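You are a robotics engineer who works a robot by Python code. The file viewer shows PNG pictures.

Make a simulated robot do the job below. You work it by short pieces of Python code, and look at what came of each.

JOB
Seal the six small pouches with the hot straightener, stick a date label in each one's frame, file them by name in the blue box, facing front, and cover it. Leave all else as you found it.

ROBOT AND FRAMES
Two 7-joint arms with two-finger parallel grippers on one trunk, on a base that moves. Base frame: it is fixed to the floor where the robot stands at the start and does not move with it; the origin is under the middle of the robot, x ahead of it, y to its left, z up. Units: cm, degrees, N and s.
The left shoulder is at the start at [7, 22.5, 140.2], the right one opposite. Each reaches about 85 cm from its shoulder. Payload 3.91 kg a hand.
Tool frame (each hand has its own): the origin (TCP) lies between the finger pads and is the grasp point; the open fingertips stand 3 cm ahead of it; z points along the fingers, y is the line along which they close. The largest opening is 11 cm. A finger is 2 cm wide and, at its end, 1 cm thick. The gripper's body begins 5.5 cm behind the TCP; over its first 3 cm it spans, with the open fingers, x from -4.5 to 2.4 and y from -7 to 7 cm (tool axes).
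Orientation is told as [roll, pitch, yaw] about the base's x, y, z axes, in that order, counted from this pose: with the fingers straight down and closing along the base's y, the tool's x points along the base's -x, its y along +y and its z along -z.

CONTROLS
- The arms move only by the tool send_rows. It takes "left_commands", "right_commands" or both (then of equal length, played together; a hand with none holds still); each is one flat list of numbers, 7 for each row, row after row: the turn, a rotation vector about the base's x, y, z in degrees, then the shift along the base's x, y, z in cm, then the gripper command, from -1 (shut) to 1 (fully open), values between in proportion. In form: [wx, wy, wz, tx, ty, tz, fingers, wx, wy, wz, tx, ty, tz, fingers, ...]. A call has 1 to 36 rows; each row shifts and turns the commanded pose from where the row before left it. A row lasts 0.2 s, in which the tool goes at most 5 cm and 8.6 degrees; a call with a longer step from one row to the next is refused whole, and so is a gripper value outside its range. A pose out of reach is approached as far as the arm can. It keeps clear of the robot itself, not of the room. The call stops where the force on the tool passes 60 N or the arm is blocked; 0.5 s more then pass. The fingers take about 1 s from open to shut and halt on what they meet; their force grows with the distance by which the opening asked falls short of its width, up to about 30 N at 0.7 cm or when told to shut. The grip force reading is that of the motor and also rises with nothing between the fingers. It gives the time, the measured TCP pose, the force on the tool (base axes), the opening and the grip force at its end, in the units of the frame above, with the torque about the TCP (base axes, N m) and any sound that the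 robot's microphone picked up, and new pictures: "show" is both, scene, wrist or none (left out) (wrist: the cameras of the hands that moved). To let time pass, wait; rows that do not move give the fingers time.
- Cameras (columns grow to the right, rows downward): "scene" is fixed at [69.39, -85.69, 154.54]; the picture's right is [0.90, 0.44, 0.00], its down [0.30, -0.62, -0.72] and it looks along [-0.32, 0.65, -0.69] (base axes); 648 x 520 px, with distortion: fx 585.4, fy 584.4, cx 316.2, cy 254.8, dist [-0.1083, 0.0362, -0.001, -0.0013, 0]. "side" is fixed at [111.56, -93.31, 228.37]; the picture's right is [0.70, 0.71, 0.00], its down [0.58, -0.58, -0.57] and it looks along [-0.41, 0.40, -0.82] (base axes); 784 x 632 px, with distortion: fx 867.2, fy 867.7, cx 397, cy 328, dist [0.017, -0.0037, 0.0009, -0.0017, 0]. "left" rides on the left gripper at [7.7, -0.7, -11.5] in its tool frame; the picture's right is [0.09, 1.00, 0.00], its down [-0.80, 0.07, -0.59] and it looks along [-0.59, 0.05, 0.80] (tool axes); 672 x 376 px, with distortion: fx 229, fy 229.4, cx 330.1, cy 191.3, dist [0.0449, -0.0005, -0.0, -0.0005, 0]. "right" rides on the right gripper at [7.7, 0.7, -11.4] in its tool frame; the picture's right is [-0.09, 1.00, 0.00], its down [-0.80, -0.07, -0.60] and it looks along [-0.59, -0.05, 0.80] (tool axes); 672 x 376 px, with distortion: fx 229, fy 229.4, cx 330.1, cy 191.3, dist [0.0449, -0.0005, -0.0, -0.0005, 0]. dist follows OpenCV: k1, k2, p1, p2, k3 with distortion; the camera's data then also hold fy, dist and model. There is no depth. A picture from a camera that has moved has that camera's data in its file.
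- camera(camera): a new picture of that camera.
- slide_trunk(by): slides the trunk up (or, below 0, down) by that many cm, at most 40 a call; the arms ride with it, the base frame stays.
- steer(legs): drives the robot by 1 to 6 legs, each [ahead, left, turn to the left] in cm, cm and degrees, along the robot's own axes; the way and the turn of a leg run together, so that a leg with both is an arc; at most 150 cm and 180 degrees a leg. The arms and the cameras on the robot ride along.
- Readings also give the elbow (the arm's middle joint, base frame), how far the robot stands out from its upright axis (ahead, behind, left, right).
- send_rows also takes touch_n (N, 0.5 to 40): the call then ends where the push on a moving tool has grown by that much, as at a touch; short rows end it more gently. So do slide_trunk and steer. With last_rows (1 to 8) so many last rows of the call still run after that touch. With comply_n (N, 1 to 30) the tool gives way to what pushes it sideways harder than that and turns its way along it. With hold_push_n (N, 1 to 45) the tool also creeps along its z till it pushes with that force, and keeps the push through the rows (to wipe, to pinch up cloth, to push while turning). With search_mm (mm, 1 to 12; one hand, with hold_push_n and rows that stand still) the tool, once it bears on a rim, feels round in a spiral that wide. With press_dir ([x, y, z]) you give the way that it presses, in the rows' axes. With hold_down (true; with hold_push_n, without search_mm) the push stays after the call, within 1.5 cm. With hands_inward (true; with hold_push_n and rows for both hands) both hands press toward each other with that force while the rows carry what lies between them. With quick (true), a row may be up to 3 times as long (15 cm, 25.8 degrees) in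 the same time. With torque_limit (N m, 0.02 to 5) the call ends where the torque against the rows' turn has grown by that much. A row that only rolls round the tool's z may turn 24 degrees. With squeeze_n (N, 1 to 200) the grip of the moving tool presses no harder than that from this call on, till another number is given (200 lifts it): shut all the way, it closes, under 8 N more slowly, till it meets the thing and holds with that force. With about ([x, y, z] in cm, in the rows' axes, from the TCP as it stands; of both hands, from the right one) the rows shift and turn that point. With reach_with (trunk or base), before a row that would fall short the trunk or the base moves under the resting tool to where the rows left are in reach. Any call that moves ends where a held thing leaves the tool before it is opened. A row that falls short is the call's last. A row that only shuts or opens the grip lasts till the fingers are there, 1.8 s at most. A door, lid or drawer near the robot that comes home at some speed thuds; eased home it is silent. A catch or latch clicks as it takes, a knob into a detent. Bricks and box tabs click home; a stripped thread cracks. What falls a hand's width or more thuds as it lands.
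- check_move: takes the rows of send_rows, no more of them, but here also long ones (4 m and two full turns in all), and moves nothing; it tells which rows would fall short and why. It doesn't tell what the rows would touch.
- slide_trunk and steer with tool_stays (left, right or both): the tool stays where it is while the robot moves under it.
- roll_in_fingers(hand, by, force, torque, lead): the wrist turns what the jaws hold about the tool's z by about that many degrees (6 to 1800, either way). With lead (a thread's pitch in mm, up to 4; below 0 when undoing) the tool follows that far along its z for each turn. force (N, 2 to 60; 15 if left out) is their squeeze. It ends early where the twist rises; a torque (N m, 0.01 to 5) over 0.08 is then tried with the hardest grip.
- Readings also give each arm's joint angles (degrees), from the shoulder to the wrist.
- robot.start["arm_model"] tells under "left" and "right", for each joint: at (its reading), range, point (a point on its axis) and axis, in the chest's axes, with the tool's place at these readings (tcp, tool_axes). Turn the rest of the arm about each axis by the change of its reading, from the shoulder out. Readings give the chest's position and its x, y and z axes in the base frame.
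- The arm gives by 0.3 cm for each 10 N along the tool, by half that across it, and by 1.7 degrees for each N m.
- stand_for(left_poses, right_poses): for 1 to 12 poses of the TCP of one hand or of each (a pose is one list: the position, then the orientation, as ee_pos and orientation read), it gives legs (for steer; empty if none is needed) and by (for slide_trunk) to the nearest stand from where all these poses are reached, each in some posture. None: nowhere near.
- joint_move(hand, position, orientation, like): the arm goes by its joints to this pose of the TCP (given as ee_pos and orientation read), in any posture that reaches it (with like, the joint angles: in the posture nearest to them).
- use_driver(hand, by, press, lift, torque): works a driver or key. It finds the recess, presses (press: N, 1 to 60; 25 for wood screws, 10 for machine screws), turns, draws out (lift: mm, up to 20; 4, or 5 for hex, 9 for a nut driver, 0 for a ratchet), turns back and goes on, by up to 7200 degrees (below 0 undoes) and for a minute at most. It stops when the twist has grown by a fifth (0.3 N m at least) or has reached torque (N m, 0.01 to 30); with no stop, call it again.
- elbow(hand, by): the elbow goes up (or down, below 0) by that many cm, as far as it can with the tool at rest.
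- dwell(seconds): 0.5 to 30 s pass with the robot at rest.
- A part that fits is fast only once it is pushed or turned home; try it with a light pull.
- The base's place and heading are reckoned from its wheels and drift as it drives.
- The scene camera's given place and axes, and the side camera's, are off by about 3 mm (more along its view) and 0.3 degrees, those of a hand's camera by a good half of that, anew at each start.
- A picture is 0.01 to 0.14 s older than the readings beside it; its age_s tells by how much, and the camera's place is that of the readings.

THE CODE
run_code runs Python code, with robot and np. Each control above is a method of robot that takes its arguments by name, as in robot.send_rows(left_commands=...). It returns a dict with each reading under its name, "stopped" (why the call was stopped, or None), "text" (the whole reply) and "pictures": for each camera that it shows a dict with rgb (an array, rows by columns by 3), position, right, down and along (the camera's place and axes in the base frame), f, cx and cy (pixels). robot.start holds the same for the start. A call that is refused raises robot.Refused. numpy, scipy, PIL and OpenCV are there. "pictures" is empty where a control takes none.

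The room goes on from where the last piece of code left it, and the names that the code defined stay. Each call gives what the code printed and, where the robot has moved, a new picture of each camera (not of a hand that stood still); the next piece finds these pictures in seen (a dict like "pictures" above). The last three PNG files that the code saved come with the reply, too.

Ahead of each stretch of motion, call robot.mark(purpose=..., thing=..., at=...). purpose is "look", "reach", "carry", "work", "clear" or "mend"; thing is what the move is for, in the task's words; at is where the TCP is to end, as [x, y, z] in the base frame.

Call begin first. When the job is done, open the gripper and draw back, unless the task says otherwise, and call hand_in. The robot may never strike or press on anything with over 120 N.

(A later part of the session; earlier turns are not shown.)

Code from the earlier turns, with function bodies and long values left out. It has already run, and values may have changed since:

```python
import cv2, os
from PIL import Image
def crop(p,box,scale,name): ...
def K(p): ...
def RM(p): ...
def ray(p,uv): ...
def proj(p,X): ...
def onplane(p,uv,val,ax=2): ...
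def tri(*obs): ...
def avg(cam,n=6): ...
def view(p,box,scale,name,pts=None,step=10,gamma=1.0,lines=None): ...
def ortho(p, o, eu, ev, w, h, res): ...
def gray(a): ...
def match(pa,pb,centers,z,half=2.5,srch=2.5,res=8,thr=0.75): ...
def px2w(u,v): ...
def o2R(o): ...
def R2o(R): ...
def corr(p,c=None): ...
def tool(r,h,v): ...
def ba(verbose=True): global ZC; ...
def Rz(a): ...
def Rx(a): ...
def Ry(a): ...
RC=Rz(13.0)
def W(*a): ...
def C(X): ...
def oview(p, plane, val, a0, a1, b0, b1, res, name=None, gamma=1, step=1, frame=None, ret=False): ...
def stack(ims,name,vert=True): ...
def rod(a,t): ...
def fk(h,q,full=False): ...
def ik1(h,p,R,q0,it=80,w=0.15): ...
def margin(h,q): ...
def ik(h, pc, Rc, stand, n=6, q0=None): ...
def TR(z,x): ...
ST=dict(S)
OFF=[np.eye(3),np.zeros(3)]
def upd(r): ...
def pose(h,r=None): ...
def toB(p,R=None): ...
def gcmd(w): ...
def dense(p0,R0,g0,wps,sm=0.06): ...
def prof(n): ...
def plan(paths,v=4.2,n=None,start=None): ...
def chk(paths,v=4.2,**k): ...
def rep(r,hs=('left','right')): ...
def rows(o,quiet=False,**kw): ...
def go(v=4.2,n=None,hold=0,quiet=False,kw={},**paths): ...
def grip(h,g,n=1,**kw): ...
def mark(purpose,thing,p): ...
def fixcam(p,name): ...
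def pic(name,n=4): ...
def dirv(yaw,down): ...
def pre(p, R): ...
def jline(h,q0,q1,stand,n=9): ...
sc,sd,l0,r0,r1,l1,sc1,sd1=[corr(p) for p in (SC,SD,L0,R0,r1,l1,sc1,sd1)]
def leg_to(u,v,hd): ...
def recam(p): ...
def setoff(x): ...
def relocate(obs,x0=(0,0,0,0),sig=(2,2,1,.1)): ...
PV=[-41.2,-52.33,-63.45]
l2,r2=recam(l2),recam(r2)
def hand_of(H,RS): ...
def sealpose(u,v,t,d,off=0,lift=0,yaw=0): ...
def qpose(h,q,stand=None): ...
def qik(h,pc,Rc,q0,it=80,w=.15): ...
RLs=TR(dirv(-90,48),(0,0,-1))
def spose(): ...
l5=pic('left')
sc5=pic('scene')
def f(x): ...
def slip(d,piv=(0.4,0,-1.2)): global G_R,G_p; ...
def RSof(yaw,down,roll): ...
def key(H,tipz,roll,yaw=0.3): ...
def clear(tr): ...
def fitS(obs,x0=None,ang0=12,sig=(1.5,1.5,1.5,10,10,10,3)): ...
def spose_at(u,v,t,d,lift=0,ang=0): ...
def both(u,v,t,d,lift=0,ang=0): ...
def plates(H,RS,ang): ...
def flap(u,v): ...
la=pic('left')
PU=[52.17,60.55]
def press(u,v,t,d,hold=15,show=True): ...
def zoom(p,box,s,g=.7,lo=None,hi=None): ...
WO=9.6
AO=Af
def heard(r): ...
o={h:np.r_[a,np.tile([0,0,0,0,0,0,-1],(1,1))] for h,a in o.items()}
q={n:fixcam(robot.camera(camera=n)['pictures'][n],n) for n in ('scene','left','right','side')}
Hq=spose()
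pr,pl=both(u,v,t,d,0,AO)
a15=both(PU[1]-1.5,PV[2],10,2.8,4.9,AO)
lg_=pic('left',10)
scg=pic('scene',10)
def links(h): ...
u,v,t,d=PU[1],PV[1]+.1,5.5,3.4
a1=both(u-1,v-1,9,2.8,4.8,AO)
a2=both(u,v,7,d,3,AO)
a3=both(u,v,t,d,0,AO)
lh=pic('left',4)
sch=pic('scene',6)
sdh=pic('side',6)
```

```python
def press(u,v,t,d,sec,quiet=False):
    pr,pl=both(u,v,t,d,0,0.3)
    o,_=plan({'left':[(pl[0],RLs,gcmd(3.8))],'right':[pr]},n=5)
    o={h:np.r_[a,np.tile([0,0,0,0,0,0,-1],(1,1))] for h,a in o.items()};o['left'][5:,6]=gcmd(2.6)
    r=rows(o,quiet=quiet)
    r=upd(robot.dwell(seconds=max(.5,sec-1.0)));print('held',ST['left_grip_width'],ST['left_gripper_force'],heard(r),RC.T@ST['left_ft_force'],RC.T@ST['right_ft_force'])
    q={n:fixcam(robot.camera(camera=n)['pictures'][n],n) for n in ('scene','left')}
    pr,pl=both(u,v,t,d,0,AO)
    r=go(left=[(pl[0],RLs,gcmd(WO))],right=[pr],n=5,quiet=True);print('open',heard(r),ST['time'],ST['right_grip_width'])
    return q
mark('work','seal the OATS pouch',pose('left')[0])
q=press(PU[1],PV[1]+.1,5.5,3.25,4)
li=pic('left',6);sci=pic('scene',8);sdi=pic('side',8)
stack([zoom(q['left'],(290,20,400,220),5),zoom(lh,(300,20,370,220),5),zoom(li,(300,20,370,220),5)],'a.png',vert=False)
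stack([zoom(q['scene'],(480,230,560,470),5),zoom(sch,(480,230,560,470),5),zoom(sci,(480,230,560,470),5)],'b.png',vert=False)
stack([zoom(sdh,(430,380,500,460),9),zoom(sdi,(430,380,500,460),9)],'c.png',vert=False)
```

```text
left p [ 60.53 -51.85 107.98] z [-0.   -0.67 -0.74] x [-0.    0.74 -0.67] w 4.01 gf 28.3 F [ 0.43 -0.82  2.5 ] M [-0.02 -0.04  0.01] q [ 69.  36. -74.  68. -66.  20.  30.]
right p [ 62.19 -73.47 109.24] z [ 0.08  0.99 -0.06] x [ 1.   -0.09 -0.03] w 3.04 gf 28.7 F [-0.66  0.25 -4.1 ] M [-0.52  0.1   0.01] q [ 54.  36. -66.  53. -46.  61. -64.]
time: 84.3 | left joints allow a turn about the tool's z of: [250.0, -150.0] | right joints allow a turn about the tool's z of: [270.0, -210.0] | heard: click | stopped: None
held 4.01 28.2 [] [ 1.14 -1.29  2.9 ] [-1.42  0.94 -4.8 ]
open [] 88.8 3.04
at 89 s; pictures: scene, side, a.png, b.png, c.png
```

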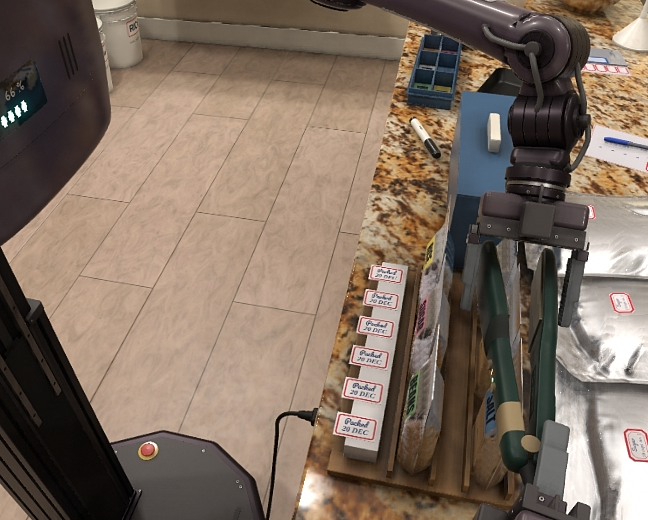

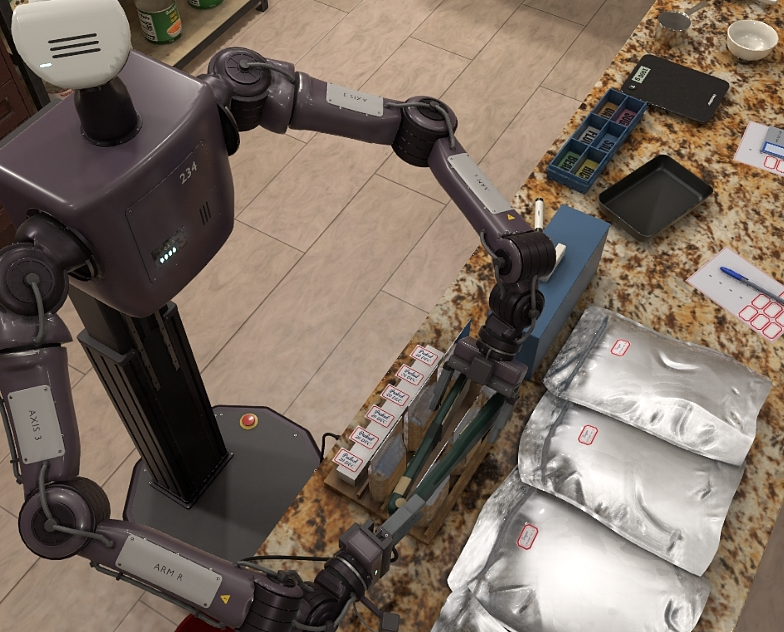

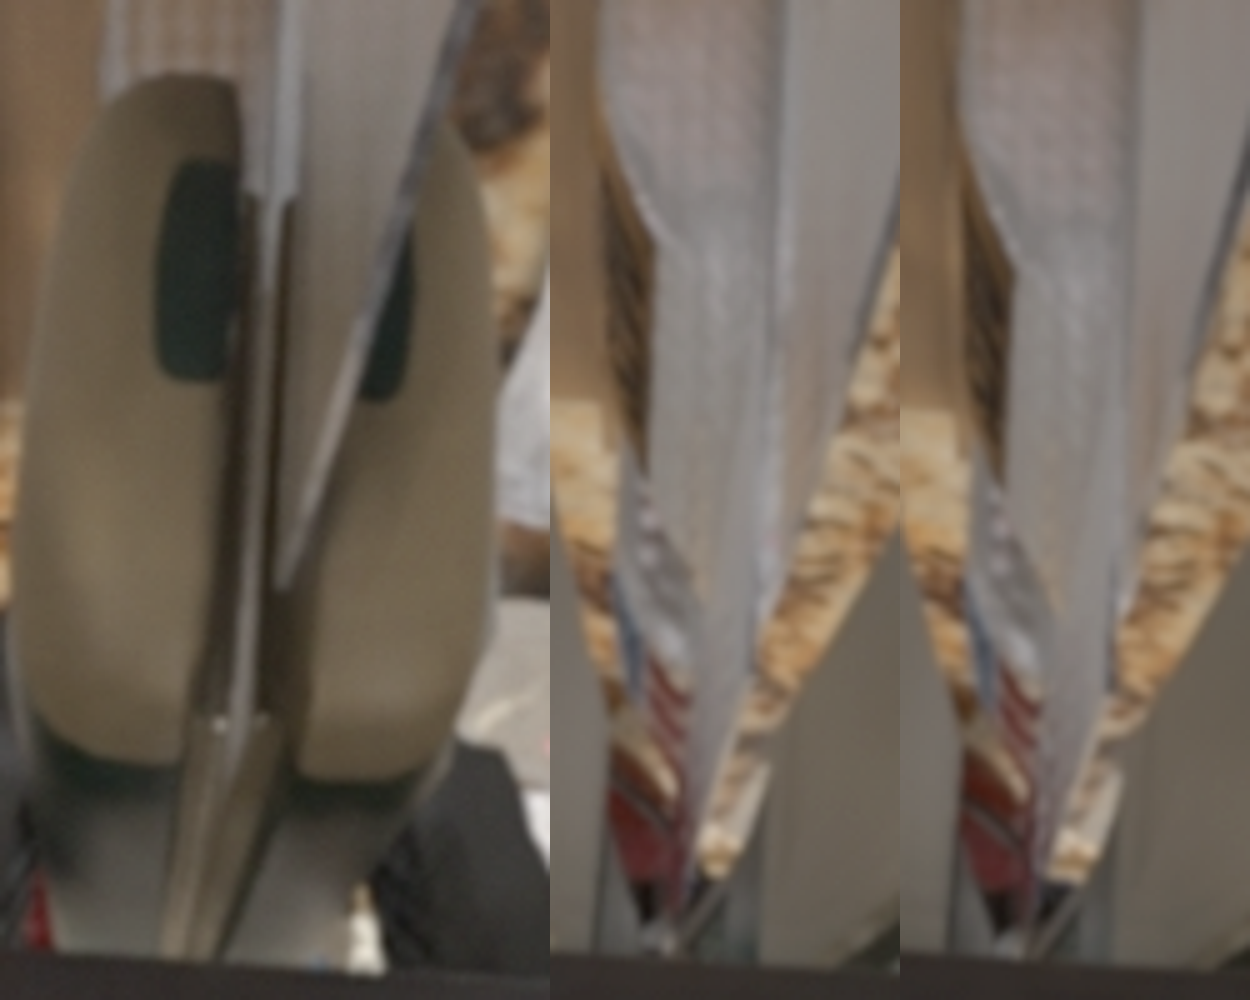

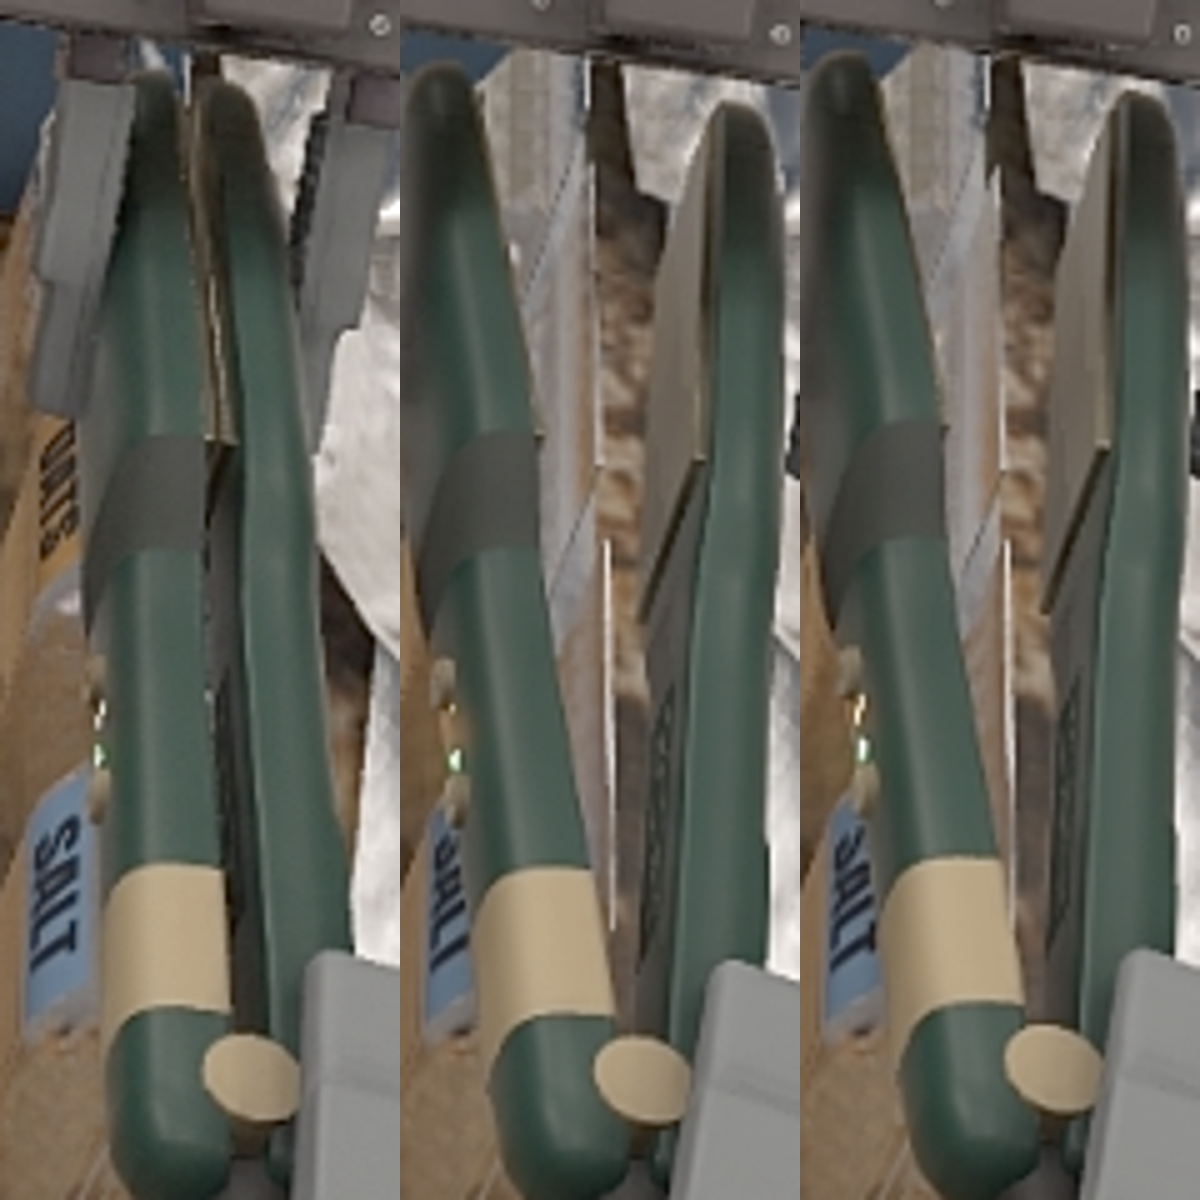

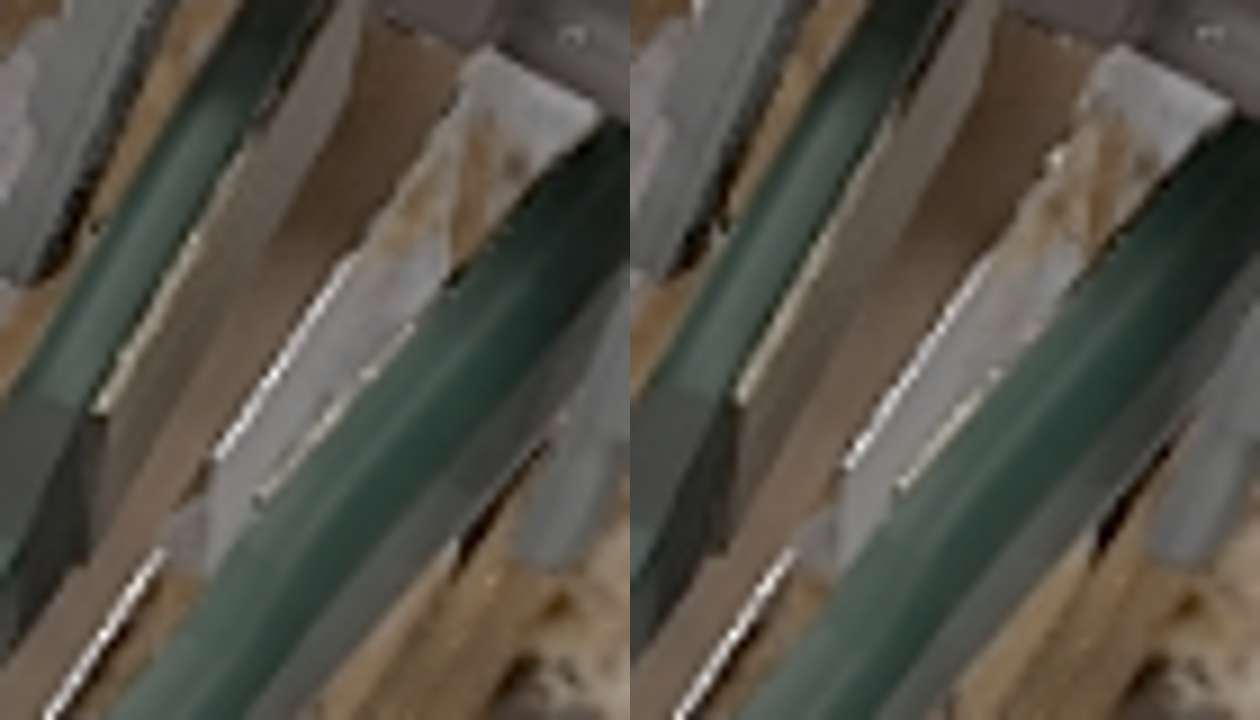

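```python
a1=both(PU[1],PV[1]+.5,8,3.0,3.5,AO);a2=both(PU[1],PV[1]+5.5,11,2.8,5,AO)
mark('carry','hot straightener to the FLOUR pouch',a2[0][0])
r=go(left=[a1[1],a2[1]],right=[a1[0],a2[0]],v=2.8)
sck=pic('scene',8);sdk=pic('side',8);rk=pic('right',8)
pr,pl=both(PU[1],PV[1]+5.5,11,2.8,5,0.3)
mark('look','hot straightener',pl[0])
o,_=plan({'left':[(pl[0],RLs,gcmd(3.8))],'right':[pr]},n=5)
o={h:np.r_[a,np.tile([0,0,0,0,0,0,-1],(1,1))] for h,a in o.items()};o['left'][5:,6]=gcmd(2.6)
r=rows(o)
qa_=pic('left',2);qs_=pic('scene',2)
stack([zoom(q['left'],(290,20,400,220),5),zoom(qa_,(290,20,400,220),5)],'a.png',vert=False)
stack([oview(p,'u',60.5,-44,-70,110,101,45,gamma=.8) for p in (rk,qs_,sc)],'b.png')
```

```text
left p [ 60.49 -46.28 113.57] z [-0.   -0.67 -0.74] x [ 0.    0.74 -0.67] w 9.64 gf 0.1 F [ 0.09  0.39 -0.2 ] M [ 0.01 -0.01 -0.02] q [ 76.  43. -75.  71. -72.  26.  30.]
right p [ 61.99 -67.74 116.77] z [ 0.18  0.97 -0.16] x [ 0.98 -0.18 -0.01] w 3.04 gf 28.0 F [ 0.52 -0.43 -4.  ] M [-0.6  -0.05 -0.06] q [ 47.  40. -50.  79. -44.  35. -50.]
time: 90.6 | left joints allow a turn about the tool's z of: [240.0, -150.0] | right joints allow a turn about the tool's z of: [250.0, -180.0] | stopped: None
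left p [ 60.58 -46.46 113.4 ] z [ 0.01 -0.67 -0.74] x [ 0.    0.74 -0.67] w 3.89 gf 30.3 F [ 1.52  3.04 -0.7 ] M [ 0.06 -0.02  0.03] q [ 75.  43. -74.  72. -71.  25.  30.]
right p [ 62.28 -67.65 116.67] z [ 0.09  0.98 -0.17] x [ 0.99 -0.09 -0.03] w 3.04 gf 28.5 F [-1.66 -3.62 -3.3 ] M [-0.57  0.1   0.26] q [ 53.  38. -54.  72. -50.  41. -53.]
time: 93.0 | left joints allow a turn about the tool's z of: [240.0, -150.0] | right joints allow a turn about the tool's z of: [250.0, -190.0] | heard: click | stopped: None
at 93 s; pictures: scene, right, left, side, a.png, b.png
```

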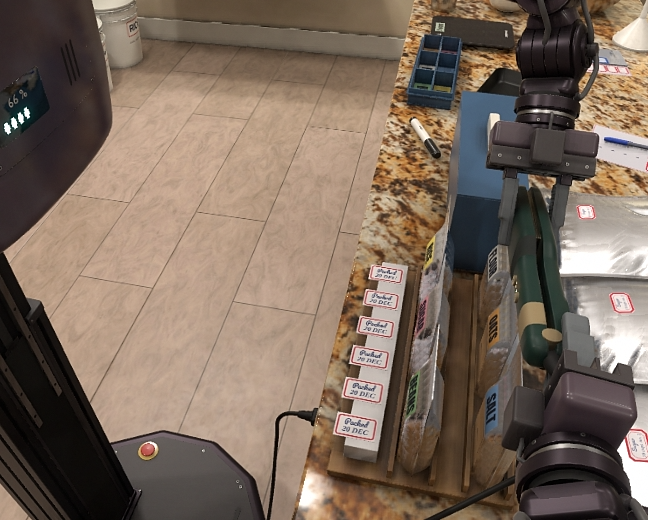

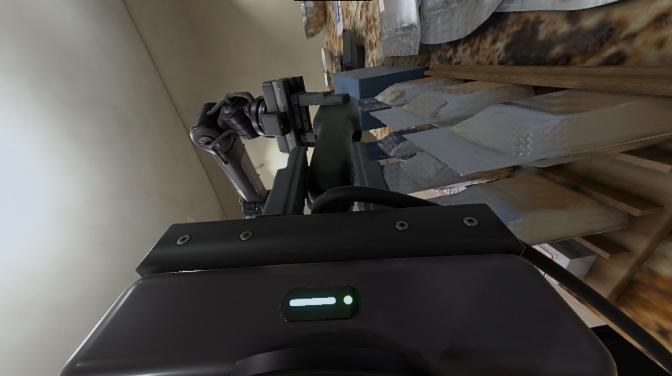

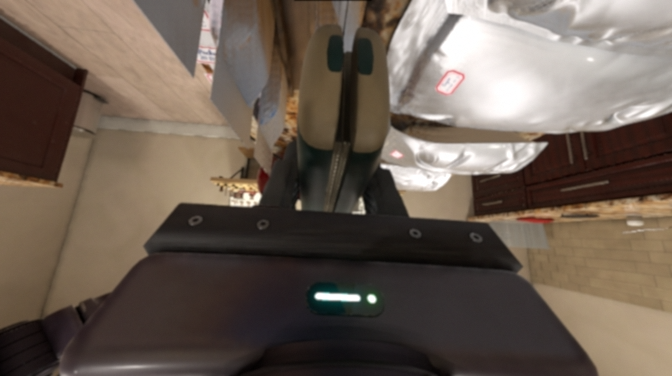

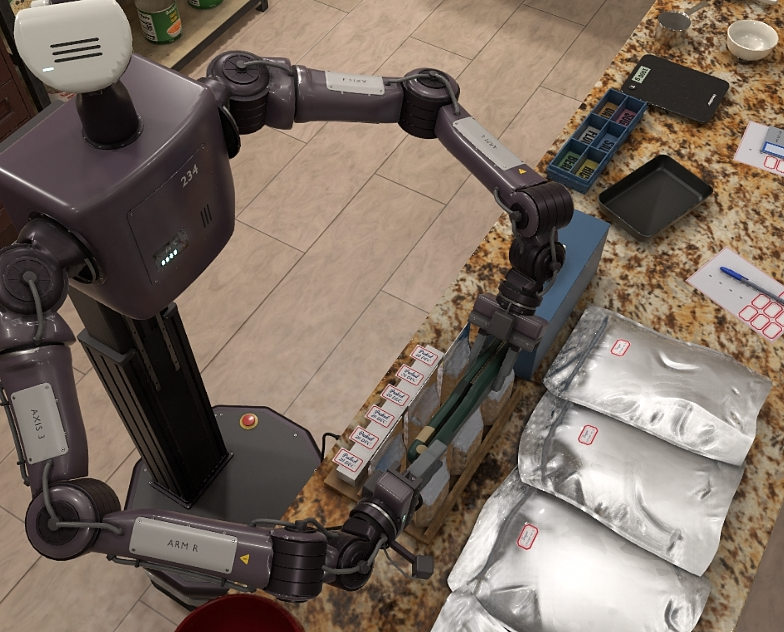

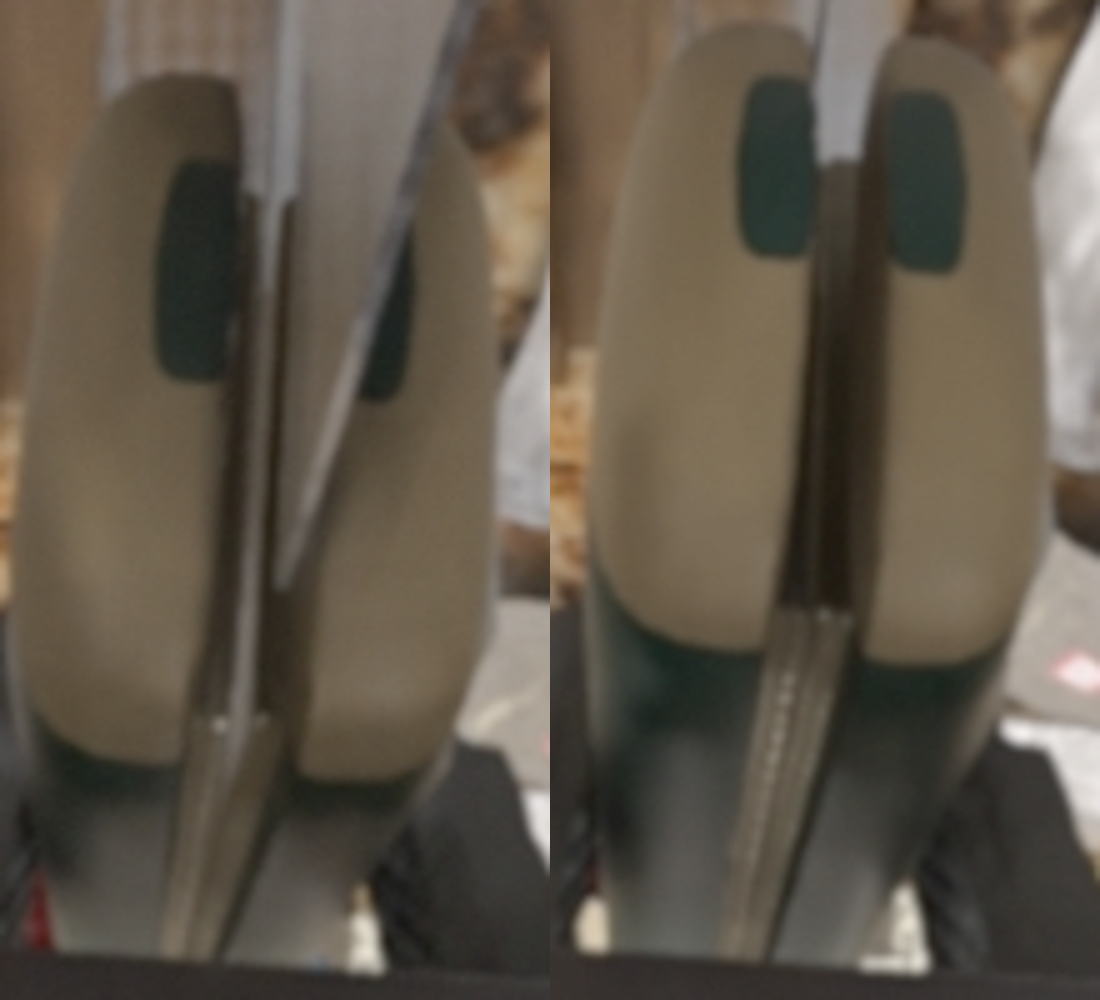

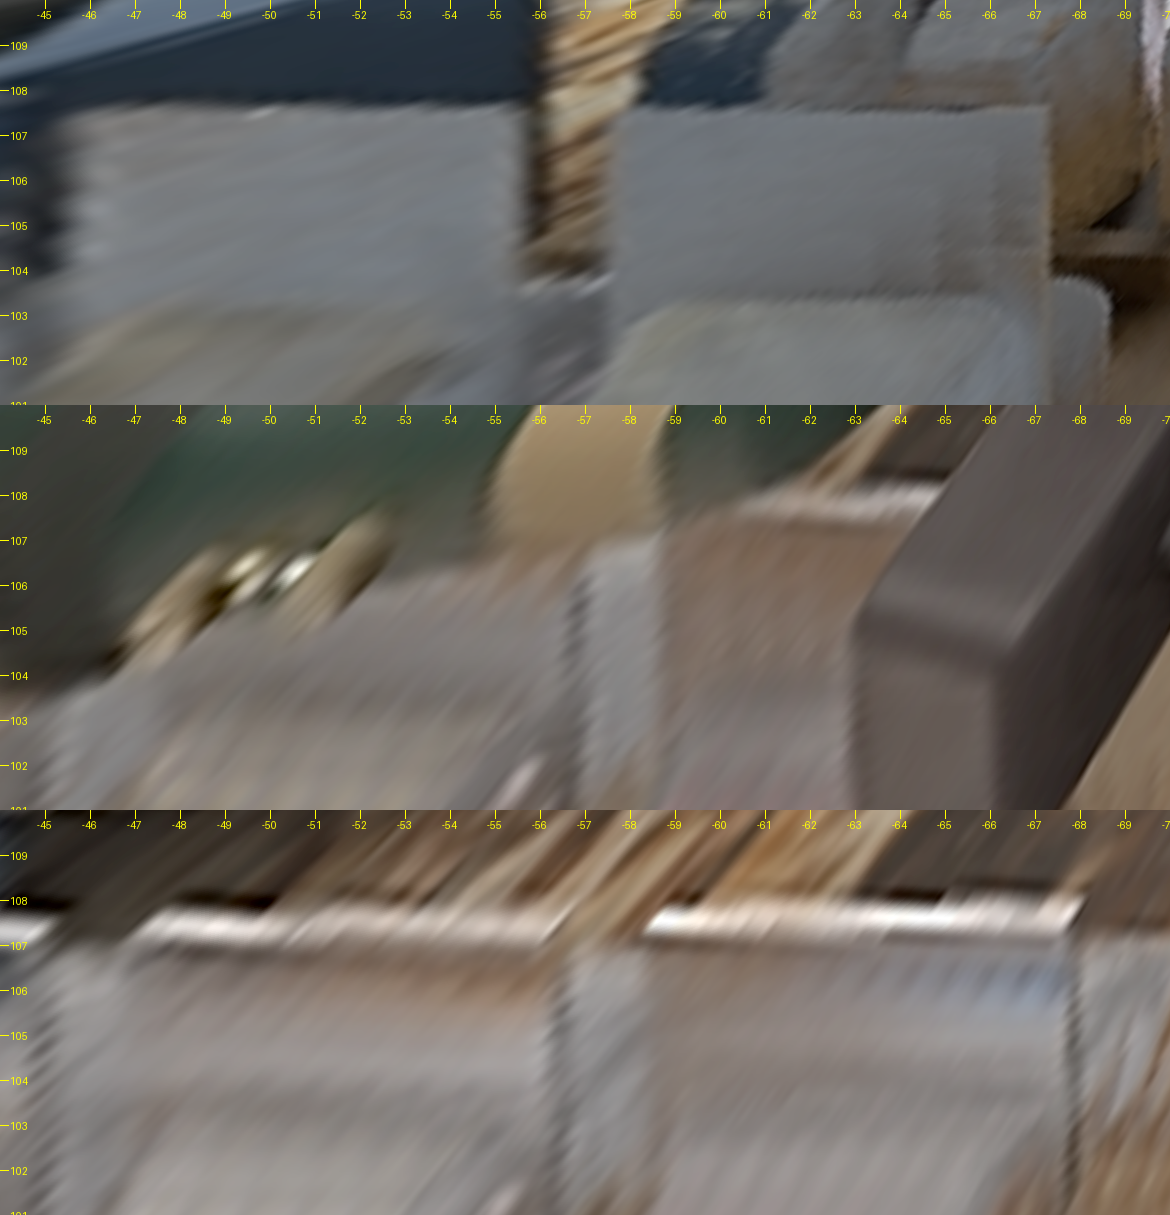

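```python
rk2=pic('right',12)
a=rk2['rgb'][70:270,360:660].astype(float)
g=a.mean(2);hp=g-cv2.GaussianBlur(g,(0,0),4)
stack([zoom(rk2,(360,70,660,270),4.5,1,10,150)],'a.png')
Image.fromarray(np.clip(128+hp*14,0,255).astype(np.uint8)).resize((1350,900),Image.BICUBIC).save('b.png')
stack([zoom(sc5,(305,498,375,520),14,.7),zoom(l5,(275,98,315,116),24,.7),zoom(r2,(310,95,400,160),10,.5)],'c.png')
```

```text
at 93 s; pictures: a.png, b.png, c.png
```

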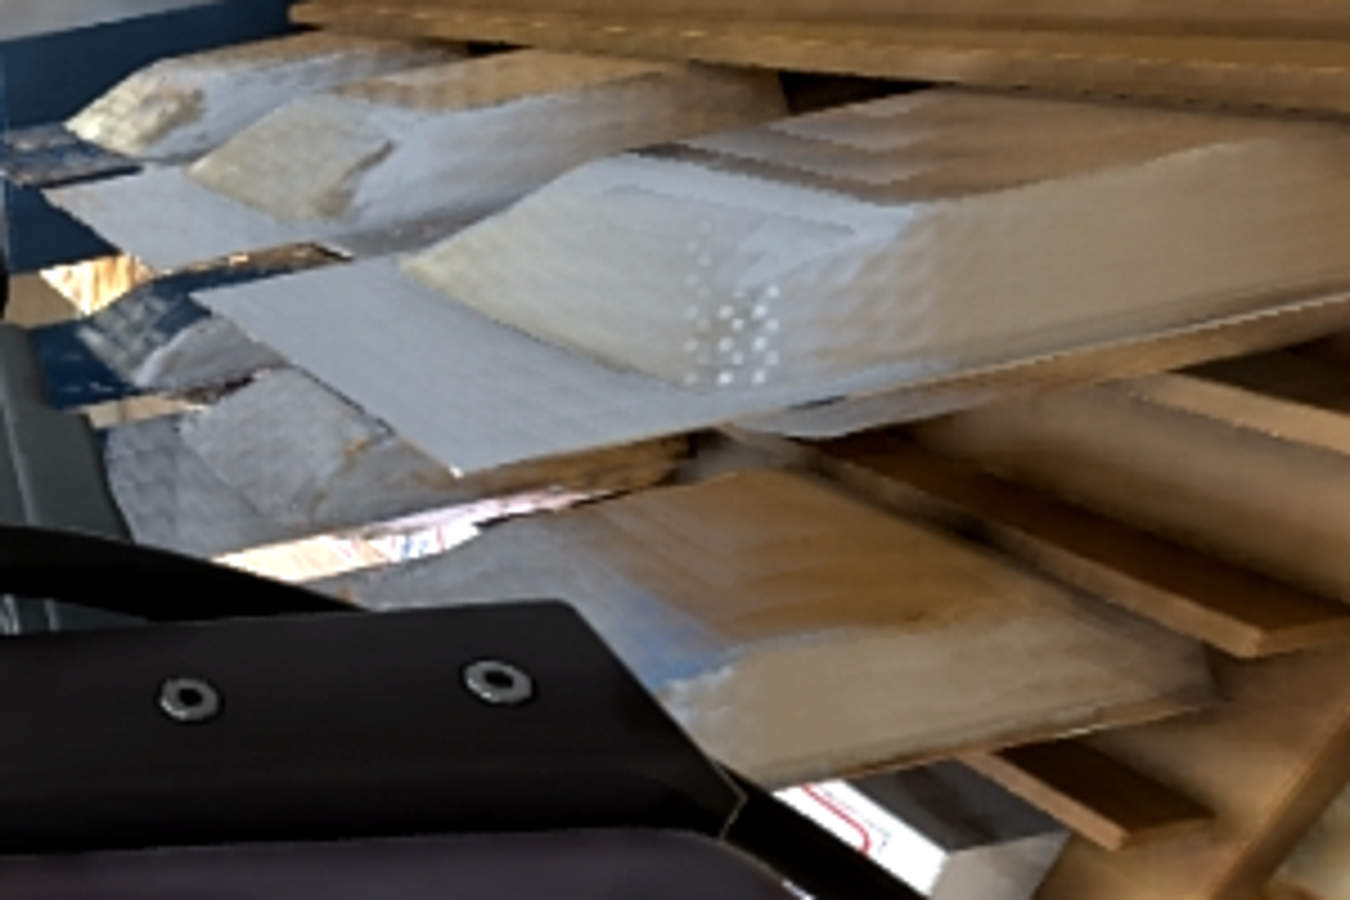

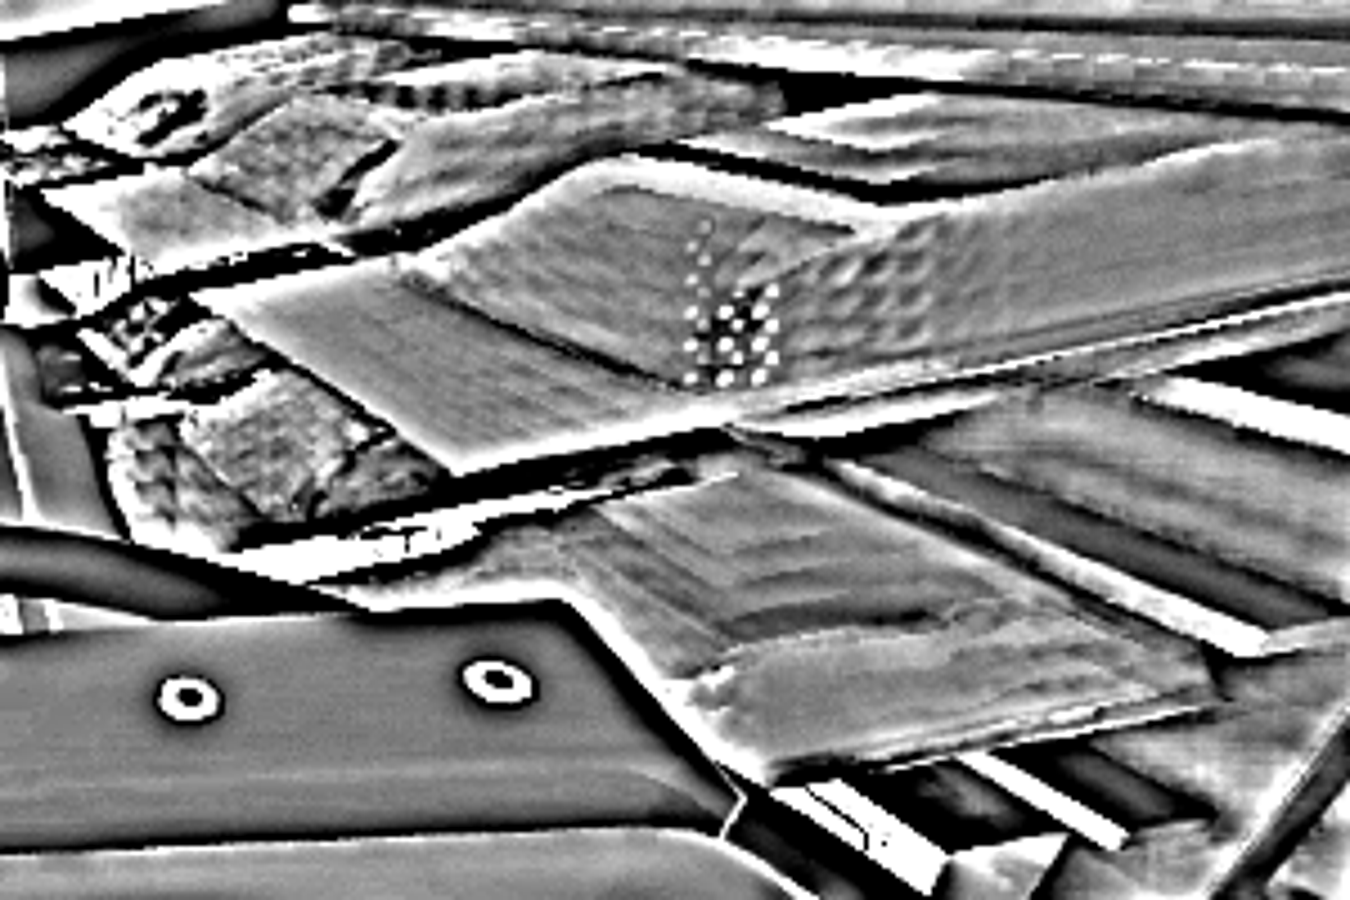

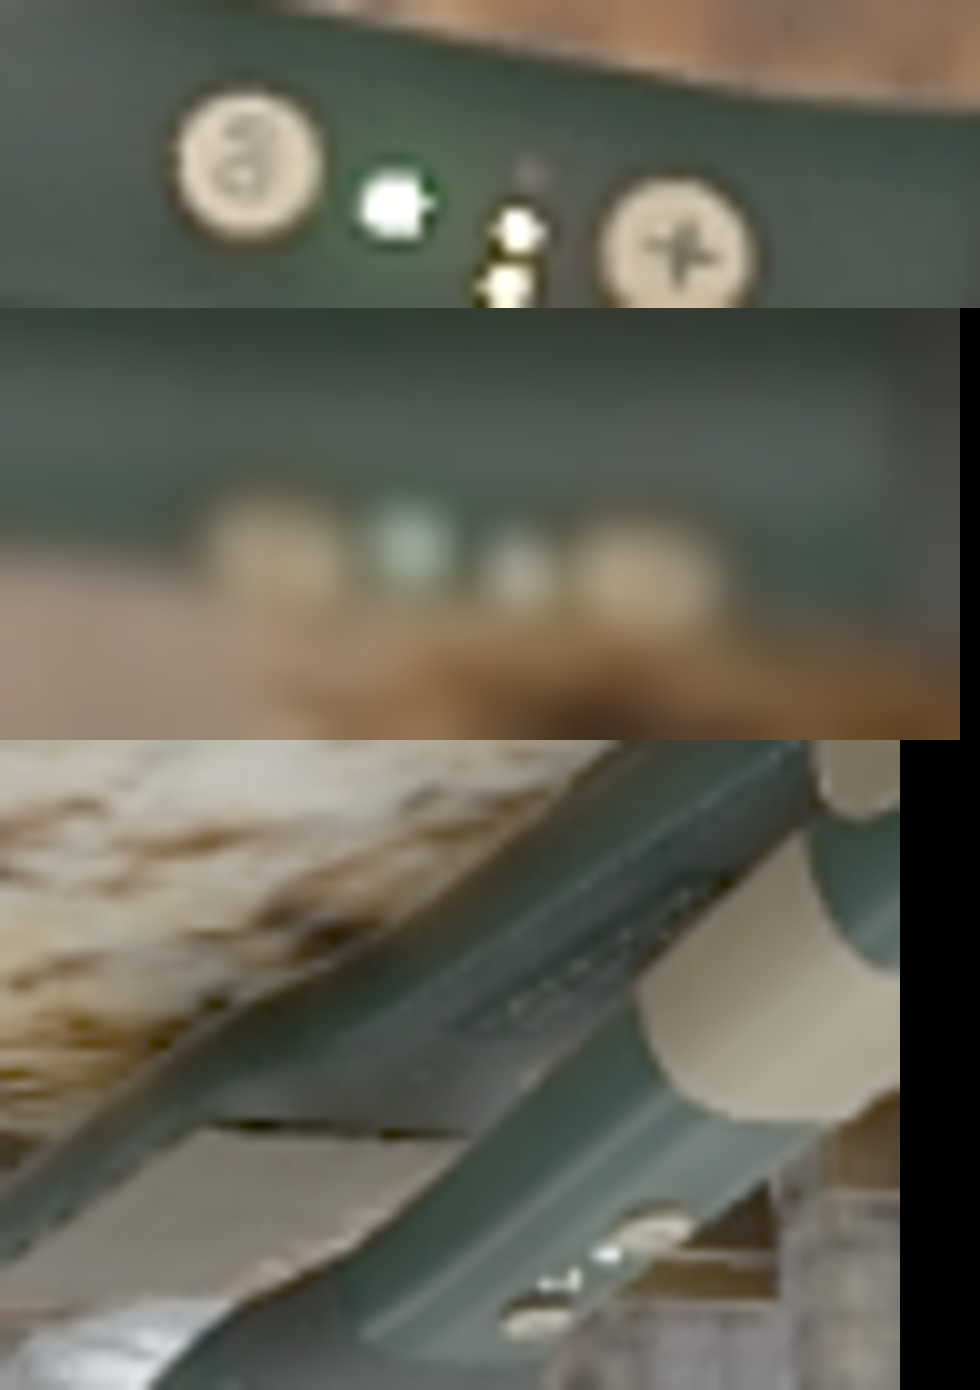

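```python
u,v,t,d=PU[0]-.05,PV[1]+.1,5.5,3.2
a1=both(u+1,v+.5,9,2.8,4.8,AO);a2=both(u,v,7,d,3,AO);a3=both(u,v,t,d,0,AO)
a0=both(PU[1]-2.5,PV[1]+4,10.5,2.8,5,AO)
mark('carry','hot straightener onto the SUGAR pouch',a3[0][0])
r=go(left=[(a0[1][0],RLs,gcmd(WO)),a1[1],a2[1]],right=[a0[0],a1[0],a2[0]],v=2.6,quiet=True)
r=go(left=[a3[1]],right=[a3[0]],v=1.2,kw=dict(touch_n=4))
print(links('right'))
lm=pic('left',4);scm=pic('scene',6);sdm=pic('side',6)
view(lm,(220,10,480,220),4.5,'a.png',gamma=.6,lines=plates(*spose(),AO)+[flap(PU[0],PV[1])])
view(scm,(370,220,520,520),4.5,'b.png',gamma=.7,lines=plates(*spose(),AO)[:1]+[flap(PU[0],PV[1])])
```

```text
left p [ 52.09 -51.91 108.13] z [-0.   -0.67 -0.75] x [-0.01  0.75 -0.67] w 9.53 gf 0.1 F [-0.22  0.36  0.9 ] M [-0.02 -0.03  0.02] q [ 62.  49. -71.  94. -61.  14.  41.]
right p [ 53.73 -73.46 109.3 ] z [ 0.18  0.98 -0.06] x [ 0.98 -0.19 -0.04] w 3.04 gf 28.9 F [ 0.05 -0.22 -4.4 ] M [-0.58  0.01 -0.05] q [ 27.  51. -45.  86. -36.  45. -55.]
time: 97.1 | left joints allow a turn about the tool's z of: [240.0, -140.0] | right joints allow a turn about the tool's z of: [250.0, -170.0] | stopped: None
(array([[  20.28, -106.2 ,  122.54],
       [  46.13,  -96.24,  115.55],
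       [  49.85,  -91.83,  110.75]]), array([ 0.84, -0.12,  0.54]))
at 97 s; pictures: scene, right, left, side, a.png, b.png
```

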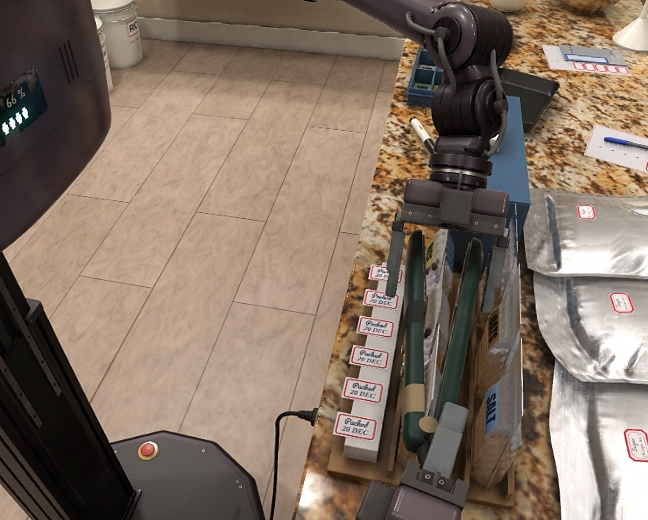

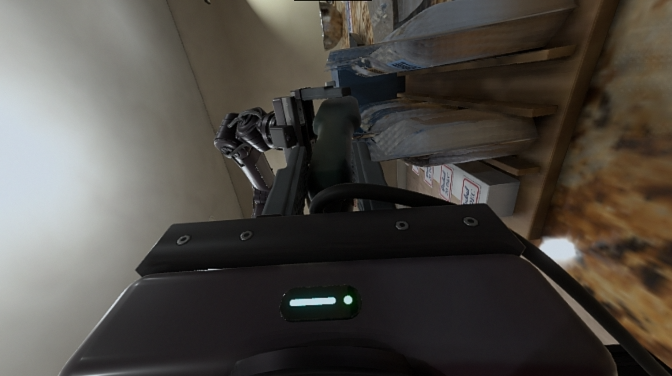

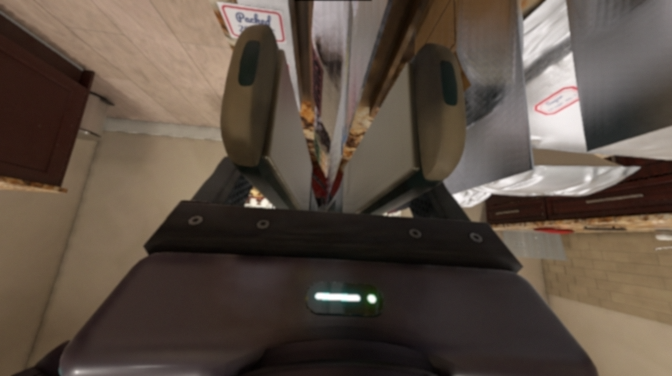

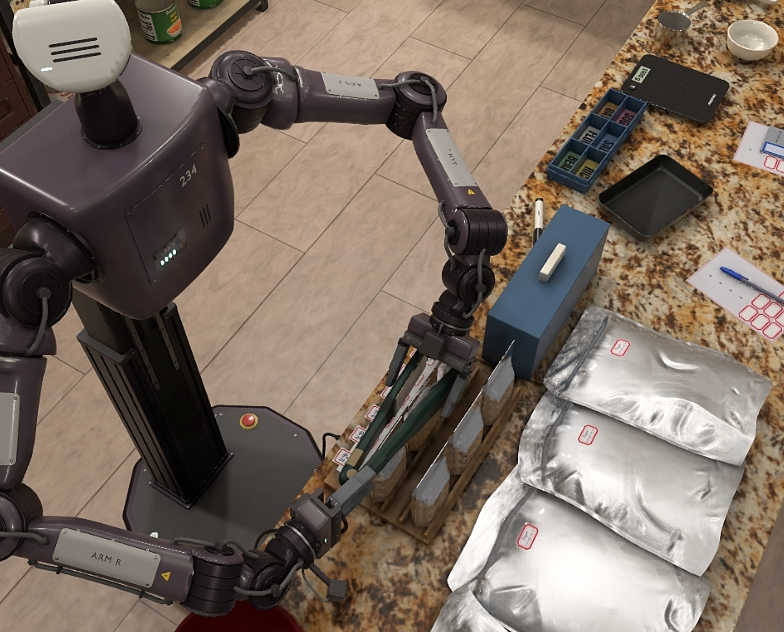

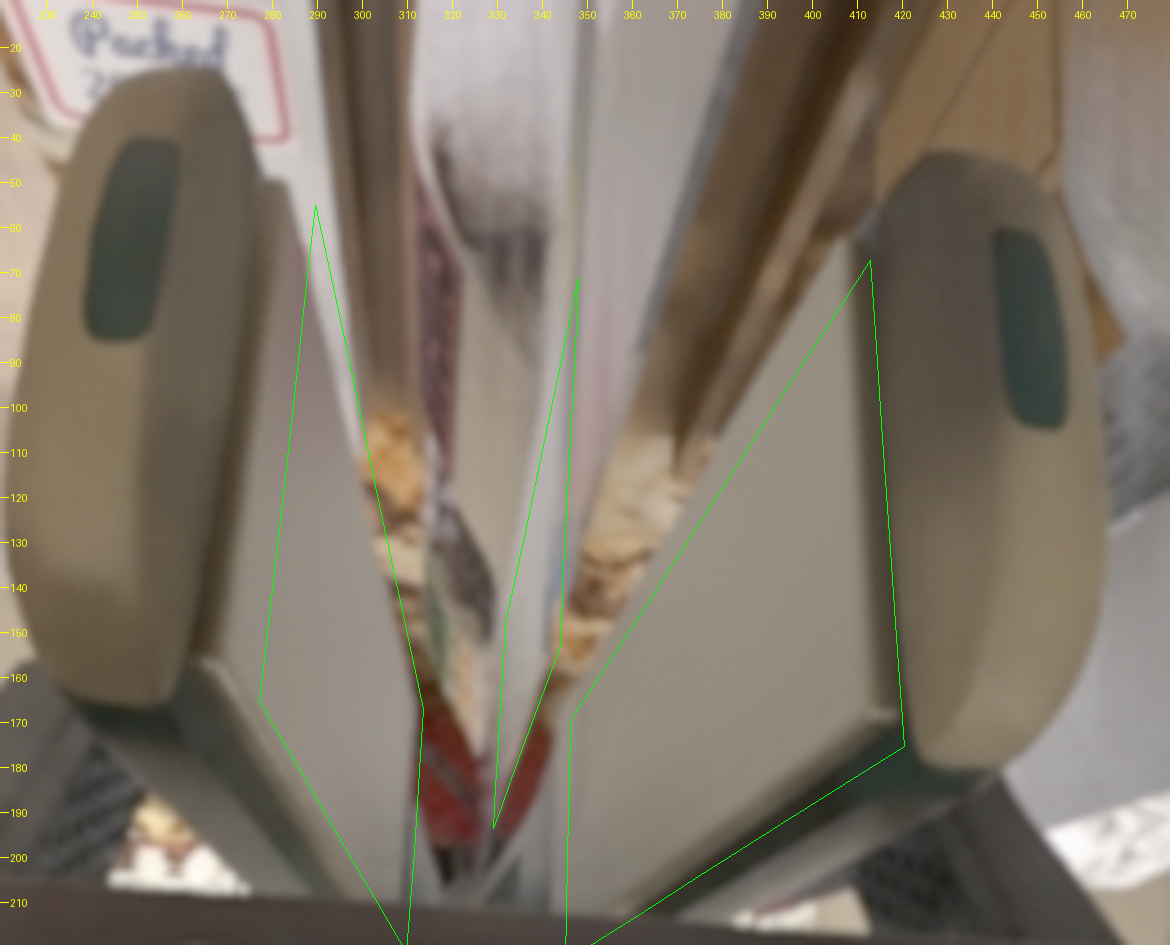

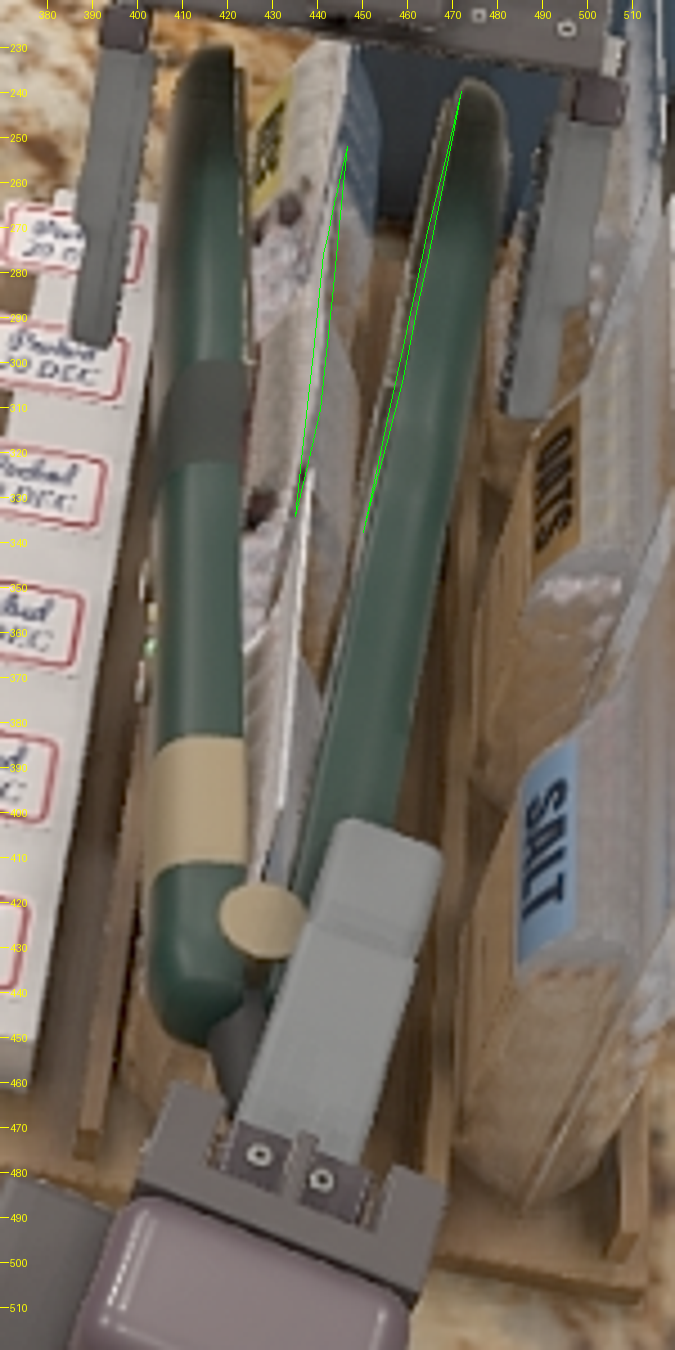

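```python
lm=pic('left',12)
view(lm,(430,0,672,230),5,'a.png',gamma=.7)
stack([oview(lm,'u',60.5,-42,-58,110,101,75,gamma=.7),oview(la,'u',60.5,-53.1,-69.1,110,101,75,gamma=.7)],'b.png')
```

```text
at 97 s; pictures: a.png, b.png
```

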